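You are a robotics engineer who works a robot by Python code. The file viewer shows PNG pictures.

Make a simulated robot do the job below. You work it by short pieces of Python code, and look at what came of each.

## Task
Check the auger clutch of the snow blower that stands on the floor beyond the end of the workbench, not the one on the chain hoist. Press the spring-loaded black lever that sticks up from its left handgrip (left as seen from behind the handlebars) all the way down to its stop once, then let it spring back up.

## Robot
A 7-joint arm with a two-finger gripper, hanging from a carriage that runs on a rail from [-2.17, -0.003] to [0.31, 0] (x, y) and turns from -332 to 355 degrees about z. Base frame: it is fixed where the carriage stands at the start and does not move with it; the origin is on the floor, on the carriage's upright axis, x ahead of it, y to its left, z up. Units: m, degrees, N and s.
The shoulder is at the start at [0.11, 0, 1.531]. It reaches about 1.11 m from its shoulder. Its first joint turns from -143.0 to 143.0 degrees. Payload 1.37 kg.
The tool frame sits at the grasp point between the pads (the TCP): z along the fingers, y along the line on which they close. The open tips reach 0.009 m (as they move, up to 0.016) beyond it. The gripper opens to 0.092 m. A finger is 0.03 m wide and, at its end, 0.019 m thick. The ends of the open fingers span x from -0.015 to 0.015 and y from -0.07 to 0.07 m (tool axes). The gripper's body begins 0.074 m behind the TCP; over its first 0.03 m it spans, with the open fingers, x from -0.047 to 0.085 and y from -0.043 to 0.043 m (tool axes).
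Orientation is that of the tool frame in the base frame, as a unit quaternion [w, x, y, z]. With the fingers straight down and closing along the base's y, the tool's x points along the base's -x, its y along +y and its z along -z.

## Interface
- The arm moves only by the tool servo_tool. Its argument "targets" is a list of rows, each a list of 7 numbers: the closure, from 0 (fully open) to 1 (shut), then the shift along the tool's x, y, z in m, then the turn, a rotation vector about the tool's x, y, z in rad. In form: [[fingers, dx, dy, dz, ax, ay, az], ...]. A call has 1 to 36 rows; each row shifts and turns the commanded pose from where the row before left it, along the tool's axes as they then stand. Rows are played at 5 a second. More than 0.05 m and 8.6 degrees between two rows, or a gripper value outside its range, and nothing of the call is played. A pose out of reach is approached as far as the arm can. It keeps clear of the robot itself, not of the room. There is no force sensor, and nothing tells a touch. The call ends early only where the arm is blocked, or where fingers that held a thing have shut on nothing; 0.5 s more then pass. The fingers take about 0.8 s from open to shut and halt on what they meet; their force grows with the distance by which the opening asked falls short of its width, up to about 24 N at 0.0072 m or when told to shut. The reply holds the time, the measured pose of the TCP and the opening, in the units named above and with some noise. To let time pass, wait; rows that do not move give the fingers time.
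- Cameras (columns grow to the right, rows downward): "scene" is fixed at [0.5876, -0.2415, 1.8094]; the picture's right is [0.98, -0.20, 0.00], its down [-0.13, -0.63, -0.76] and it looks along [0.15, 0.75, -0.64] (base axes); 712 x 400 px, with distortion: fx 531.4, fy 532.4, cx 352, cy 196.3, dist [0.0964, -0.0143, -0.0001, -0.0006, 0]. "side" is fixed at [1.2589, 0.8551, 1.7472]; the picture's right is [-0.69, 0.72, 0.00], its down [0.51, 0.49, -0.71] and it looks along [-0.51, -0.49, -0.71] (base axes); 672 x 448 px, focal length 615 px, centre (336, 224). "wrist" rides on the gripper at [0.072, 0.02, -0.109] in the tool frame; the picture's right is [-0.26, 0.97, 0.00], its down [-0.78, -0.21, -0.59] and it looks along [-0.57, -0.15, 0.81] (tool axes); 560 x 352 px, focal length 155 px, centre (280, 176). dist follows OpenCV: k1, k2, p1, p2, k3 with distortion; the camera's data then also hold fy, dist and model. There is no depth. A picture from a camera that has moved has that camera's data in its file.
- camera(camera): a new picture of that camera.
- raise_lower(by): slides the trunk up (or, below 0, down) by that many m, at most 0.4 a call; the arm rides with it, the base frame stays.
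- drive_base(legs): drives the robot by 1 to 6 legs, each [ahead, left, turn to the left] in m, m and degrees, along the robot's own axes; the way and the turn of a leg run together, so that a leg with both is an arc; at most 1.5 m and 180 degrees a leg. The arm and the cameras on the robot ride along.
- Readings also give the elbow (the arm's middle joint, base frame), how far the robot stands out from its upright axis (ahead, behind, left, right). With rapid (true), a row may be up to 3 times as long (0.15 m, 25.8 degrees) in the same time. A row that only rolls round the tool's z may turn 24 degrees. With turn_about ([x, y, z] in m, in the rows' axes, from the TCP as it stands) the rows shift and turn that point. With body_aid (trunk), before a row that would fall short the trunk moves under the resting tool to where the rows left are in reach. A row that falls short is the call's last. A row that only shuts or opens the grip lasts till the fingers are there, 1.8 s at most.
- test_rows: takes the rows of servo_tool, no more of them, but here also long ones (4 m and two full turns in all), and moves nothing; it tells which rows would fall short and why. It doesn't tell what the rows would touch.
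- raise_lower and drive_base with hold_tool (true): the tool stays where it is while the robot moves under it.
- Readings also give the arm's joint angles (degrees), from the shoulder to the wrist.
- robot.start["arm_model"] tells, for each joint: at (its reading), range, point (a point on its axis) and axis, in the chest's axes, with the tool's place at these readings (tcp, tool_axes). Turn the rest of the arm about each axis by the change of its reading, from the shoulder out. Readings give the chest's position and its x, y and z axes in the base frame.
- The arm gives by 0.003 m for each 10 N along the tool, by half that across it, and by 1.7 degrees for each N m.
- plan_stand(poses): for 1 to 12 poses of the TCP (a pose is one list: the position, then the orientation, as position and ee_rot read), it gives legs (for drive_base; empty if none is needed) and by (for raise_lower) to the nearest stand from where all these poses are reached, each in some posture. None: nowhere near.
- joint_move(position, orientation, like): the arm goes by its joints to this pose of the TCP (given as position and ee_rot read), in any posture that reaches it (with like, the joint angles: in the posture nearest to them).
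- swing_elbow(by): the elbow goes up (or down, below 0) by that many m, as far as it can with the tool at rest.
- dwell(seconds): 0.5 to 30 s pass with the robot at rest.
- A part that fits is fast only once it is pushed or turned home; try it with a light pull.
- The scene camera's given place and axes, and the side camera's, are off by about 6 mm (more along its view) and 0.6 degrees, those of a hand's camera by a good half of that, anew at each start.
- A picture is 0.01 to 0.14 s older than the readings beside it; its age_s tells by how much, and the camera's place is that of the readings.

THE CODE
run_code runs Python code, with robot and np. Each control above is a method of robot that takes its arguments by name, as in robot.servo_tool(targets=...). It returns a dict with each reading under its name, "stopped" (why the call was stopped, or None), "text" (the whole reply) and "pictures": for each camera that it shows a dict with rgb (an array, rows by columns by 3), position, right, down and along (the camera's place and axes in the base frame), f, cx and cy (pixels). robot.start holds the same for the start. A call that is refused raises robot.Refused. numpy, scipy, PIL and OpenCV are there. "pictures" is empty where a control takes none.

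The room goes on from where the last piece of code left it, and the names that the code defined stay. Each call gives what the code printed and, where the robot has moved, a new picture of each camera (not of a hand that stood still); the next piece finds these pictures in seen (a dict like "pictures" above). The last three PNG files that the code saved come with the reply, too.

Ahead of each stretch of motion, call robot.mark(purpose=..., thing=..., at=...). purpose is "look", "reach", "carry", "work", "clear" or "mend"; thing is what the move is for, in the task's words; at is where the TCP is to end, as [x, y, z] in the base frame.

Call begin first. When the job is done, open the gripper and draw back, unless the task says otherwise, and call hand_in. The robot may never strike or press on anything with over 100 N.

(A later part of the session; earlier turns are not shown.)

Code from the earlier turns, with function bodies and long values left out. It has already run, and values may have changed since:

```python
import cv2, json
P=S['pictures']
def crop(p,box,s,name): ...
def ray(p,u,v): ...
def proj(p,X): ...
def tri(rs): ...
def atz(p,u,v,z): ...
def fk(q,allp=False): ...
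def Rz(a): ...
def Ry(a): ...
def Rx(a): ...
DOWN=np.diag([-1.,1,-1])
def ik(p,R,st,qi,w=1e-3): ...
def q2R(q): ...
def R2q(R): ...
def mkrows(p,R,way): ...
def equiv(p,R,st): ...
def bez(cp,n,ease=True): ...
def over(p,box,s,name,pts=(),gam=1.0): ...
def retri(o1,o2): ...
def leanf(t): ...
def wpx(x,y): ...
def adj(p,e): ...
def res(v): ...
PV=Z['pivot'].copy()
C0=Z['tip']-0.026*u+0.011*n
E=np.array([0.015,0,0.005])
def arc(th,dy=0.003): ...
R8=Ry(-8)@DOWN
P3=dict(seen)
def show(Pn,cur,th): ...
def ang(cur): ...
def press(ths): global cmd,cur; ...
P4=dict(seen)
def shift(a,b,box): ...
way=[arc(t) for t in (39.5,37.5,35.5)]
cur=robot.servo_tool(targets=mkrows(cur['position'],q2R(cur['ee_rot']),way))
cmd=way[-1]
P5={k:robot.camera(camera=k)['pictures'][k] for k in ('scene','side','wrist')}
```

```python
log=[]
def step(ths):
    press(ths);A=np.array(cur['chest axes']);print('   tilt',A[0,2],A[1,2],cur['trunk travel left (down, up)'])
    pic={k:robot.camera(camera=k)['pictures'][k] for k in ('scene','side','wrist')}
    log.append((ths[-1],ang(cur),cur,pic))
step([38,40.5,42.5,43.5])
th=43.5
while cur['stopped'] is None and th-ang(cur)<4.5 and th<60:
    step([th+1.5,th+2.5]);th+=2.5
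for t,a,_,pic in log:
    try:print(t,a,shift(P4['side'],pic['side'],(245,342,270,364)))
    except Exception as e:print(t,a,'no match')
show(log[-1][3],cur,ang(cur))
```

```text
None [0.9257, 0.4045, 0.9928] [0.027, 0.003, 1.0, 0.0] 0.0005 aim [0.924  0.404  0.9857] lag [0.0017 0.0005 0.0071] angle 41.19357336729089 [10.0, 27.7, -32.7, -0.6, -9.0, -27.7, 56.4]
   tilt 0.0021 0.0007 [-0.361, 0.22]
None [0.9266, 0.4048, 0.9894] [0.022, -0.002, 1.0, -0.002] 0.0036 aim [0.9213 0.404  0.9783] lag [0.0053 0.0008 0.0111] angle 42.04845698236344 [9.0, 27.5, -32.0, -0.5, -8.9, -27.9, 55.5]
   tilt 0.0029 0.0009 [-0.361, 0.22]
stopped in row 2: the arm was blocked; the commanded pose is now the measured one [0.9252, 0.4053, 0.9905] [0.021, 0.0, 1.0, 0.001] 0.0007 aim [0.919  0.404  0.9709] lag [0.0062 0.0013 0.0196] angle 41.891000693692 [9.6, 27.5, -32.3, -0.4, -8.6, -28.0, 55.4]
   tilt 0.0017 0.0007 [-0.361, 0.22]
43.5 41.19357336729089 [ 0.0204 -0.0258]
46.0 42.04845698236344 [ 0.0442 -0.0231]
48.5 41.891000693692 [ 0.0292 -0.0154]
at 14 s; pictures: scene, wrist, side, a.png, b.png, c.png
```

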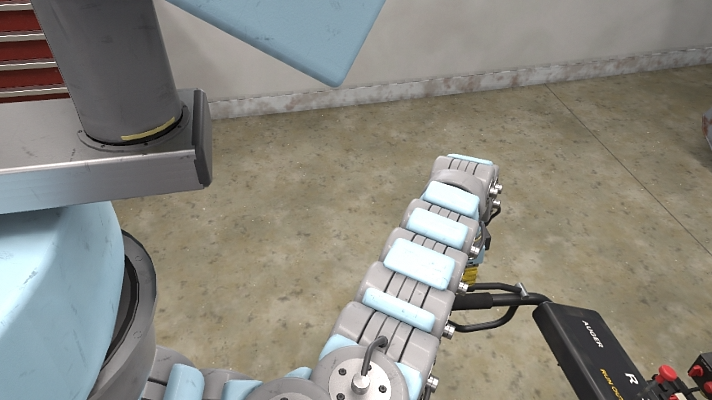

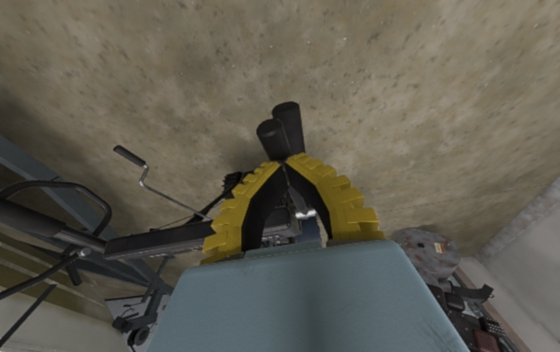

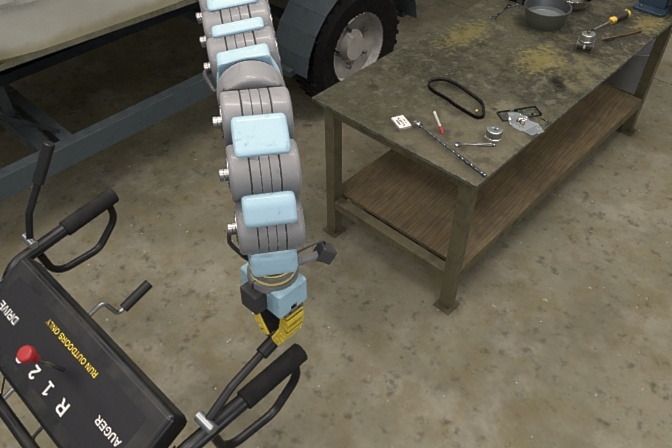

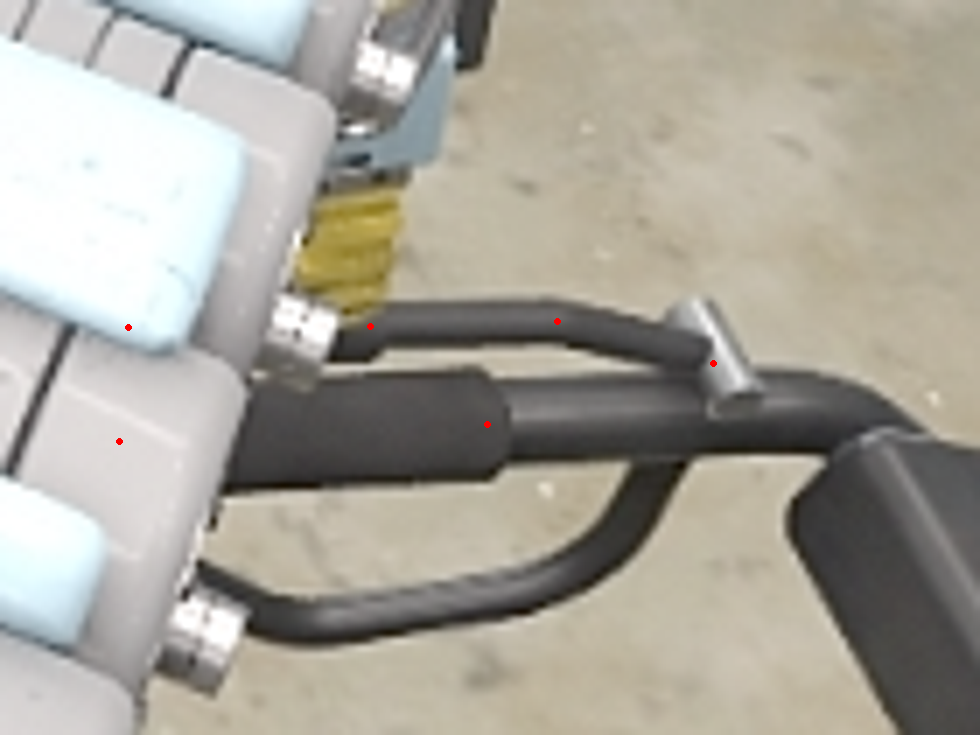

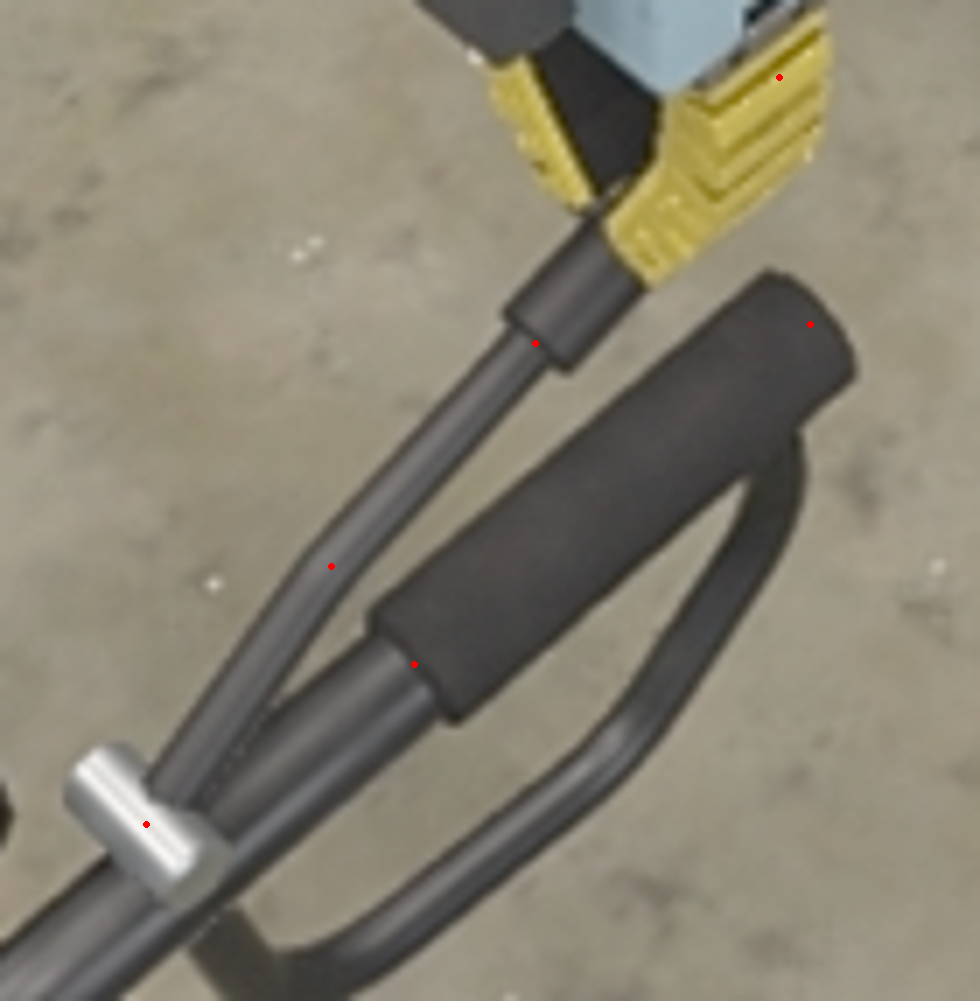

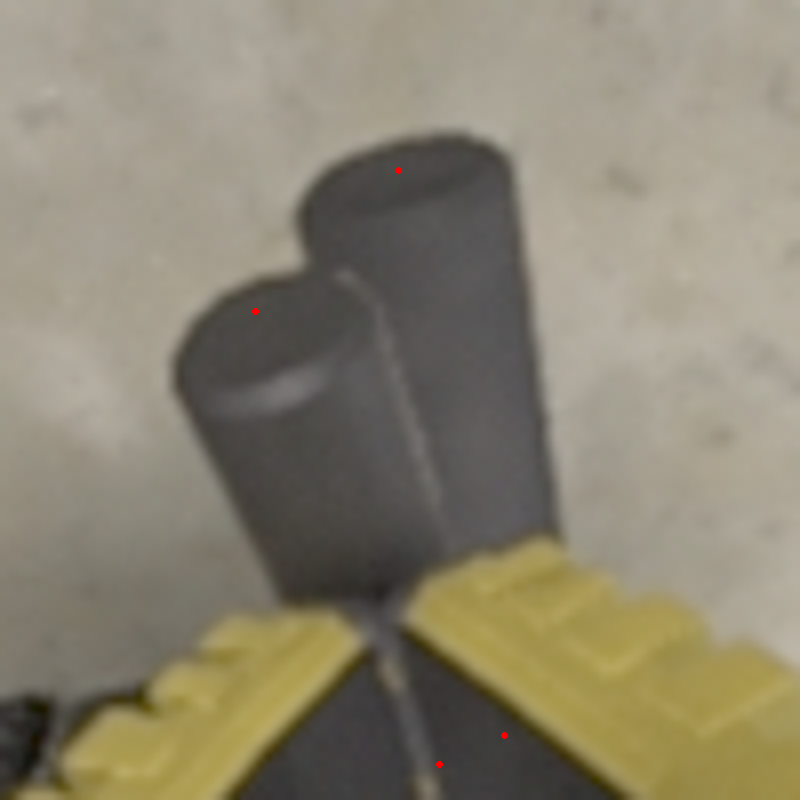

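```python
way=[arc(t) for t in (39,34,28,21,14,7,1)]
way+=[(1,[1.020,0.402,1.100],R8),(1,[1.018,0.402,1.122],Ry(-9)@DOWN),(0.8,[1.006,0.403,1.146],Ry(-11)@DOWN),(0.5,[0.984,0.404,1.164],Ry(-13)@DOWN),
      (0.25,[0.955,0.406,1.173],Ry(-15)@DOWN),(0,[0.925,0.408,1.176],Ry(-17)@DOWN),(0,[0.902,0.41,1.176],Ry(-19)@DOWN),(0,[0.89,0.411,1.176],Ry(-20)@DOWN)]
rows=mkrows(cur['position'],q2R(cur['ee_rot']),way)
t=robot.test_rows(targets=rows);print(t['text'])
if 'every row' in t['text']:
    robot.mark(purpose="clear",thing="black lever on the snow blower's left handgrip",at=way[-1][1])
    cur=robot.servo_tool(targets=rows);print(cur['text'])
    P6={k:robot.camera(camera=k)['pictures'][k] for k in ('scene','side','wrist')}
    print('lever',shift(P['side'],P6['side'],(212,298,255,365)),'grip',shift(P['side'],P6['side'],(280,340,315,420)),'right lever',shift(P['side'],P6['side'],(25,138,62,195)))
```

```text
would fall short: row 13, 14, 15 (row 13: joint 3, 6 at its end (1 is at the shoulder); short by 0.027 m and 2.0 degrees; the last pose is in reach with the trunk moved by 0.05 m; with body_aid the robot looks for a place from which the rows are in reach)
at 14 s; pictures: scene, wrist, side
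```

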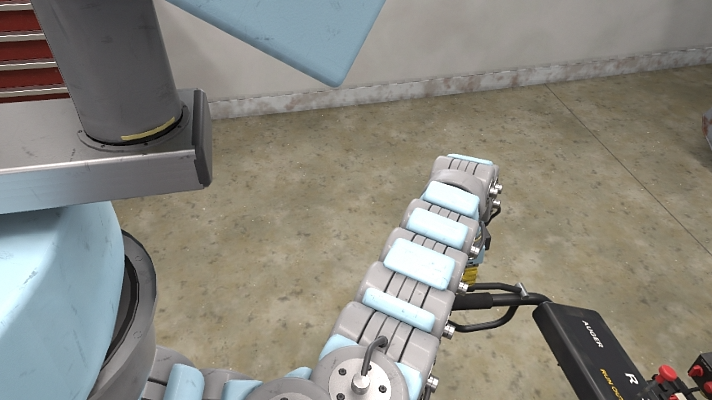

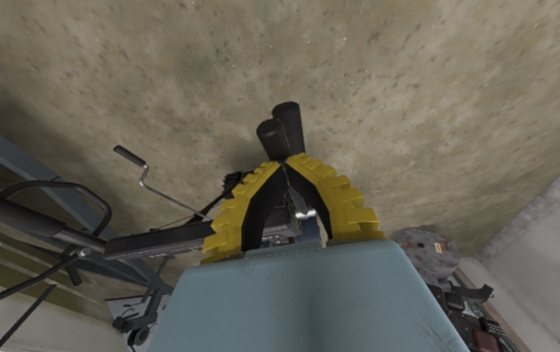

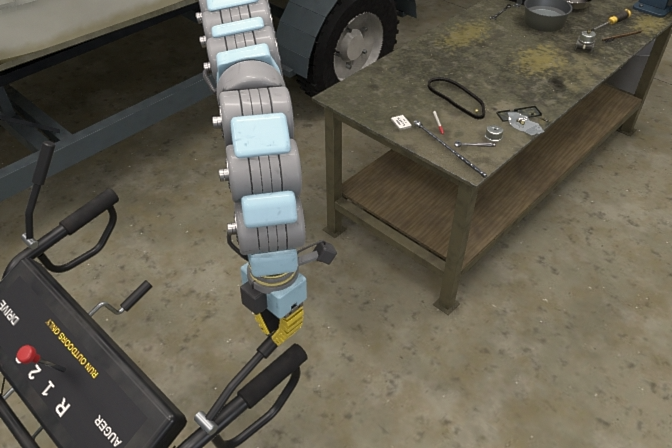

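```python
for zt,lm in ((1.16,24),(1.16,30),(1.15,30),(1.145,36)):
    way=[arc(t) for t in (39,34,28,21,14,7,1)]+[(1,[1.020,0.402,1.100],R8),(1,[1.018,0.402,1.122],Ry(-9)@DOWN)]
    tail=[(0.8,[1.006,0.403,1.142]),(0.5,[0.984,0.407,zt-0.004]),(0.25,[0.955,0.414,zt]),(0,[0.922,0.423,zt]),(0,[0.895,0.431,zt]),(0,[0.88,0.435,zt])]
    way+=[(g,p,Ry(-(9+(lm-9)*k))@DOWN) for (g,p),k in zip(tail,(0.14,0.32,0.54,0.76,0.92,1))]
    rows=mkrows(cur['position'],q2R(cur['ee_rot']),way)
    t=robot.test_rows(targets=rows);print(zt,lm,t['text'])
    if 'every row' in t['text']:
        robot.mark(purpose="clear",thing="black lever on the snow blower's left handgrip",at=way[-1][1])
        cur=robot.servo_tool(targets=rows);print(cur['text'])
        P6={k:robot.camera(camera=k)['pictures'][k] for k in ('scene','side','wrist')}
        print('lever',shift(P['side'],P6['side'],(212,298,255,365)),'grip',shift(P['side'],P6['side'],(280,340,315,420)),'right lever',shift(P['side'],P6['side'],(25,138,62,195)))
        break
```

```text
1.16 24 every row is in reach
time_s: 19.0
position: [0.8775, 0.4363, 1.1543]
ee_rot: [0.206, -0.002, 0.978, 0.0]
finger_gap: 0.0917
joint angles: [-23.3, 16.5, -33.2, 20.3, -72.7, -38.2, 25.8]
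elbow: [0.5995, 0.3355, 1.2828]
joints allow a turn about the tool's z of: [140.0, -200.0]
trunk travel left (down, up): [-0.361, 0.22]
robot x, y, heading: [0.3062, 0.0002, -0.5]
stands out: [0.589, 0.14, 0.506, 0.102]
chest position: [0.3067, 0.0011, 1.445]
chest axes: [[1.0, -0.0003, 0.0], [0.0003, 1.0, 0.0], [0.0, 0.0, 1.0]]
lever [ 0.0258 -0.1114] grip [ 0.0254 -0.1395] right lever [ 0.007  -0.0119]
at 19 s; pictures: scene, wrist, side
```

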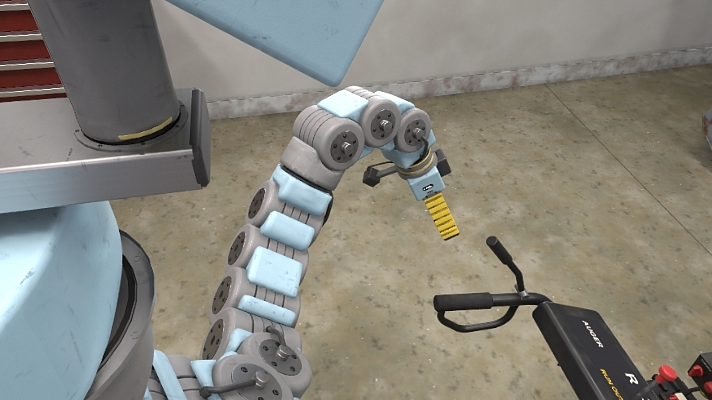

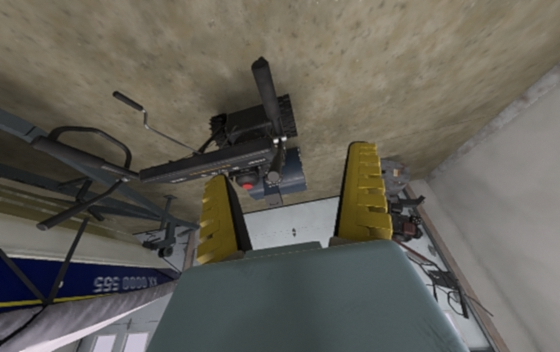

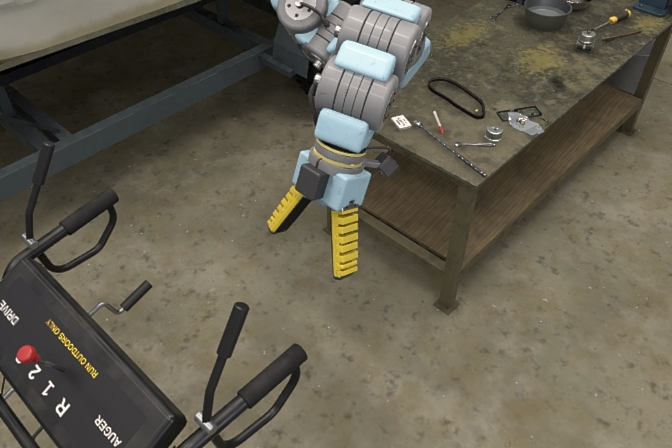

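Request:
hand_in()

```text
Handed in.
```

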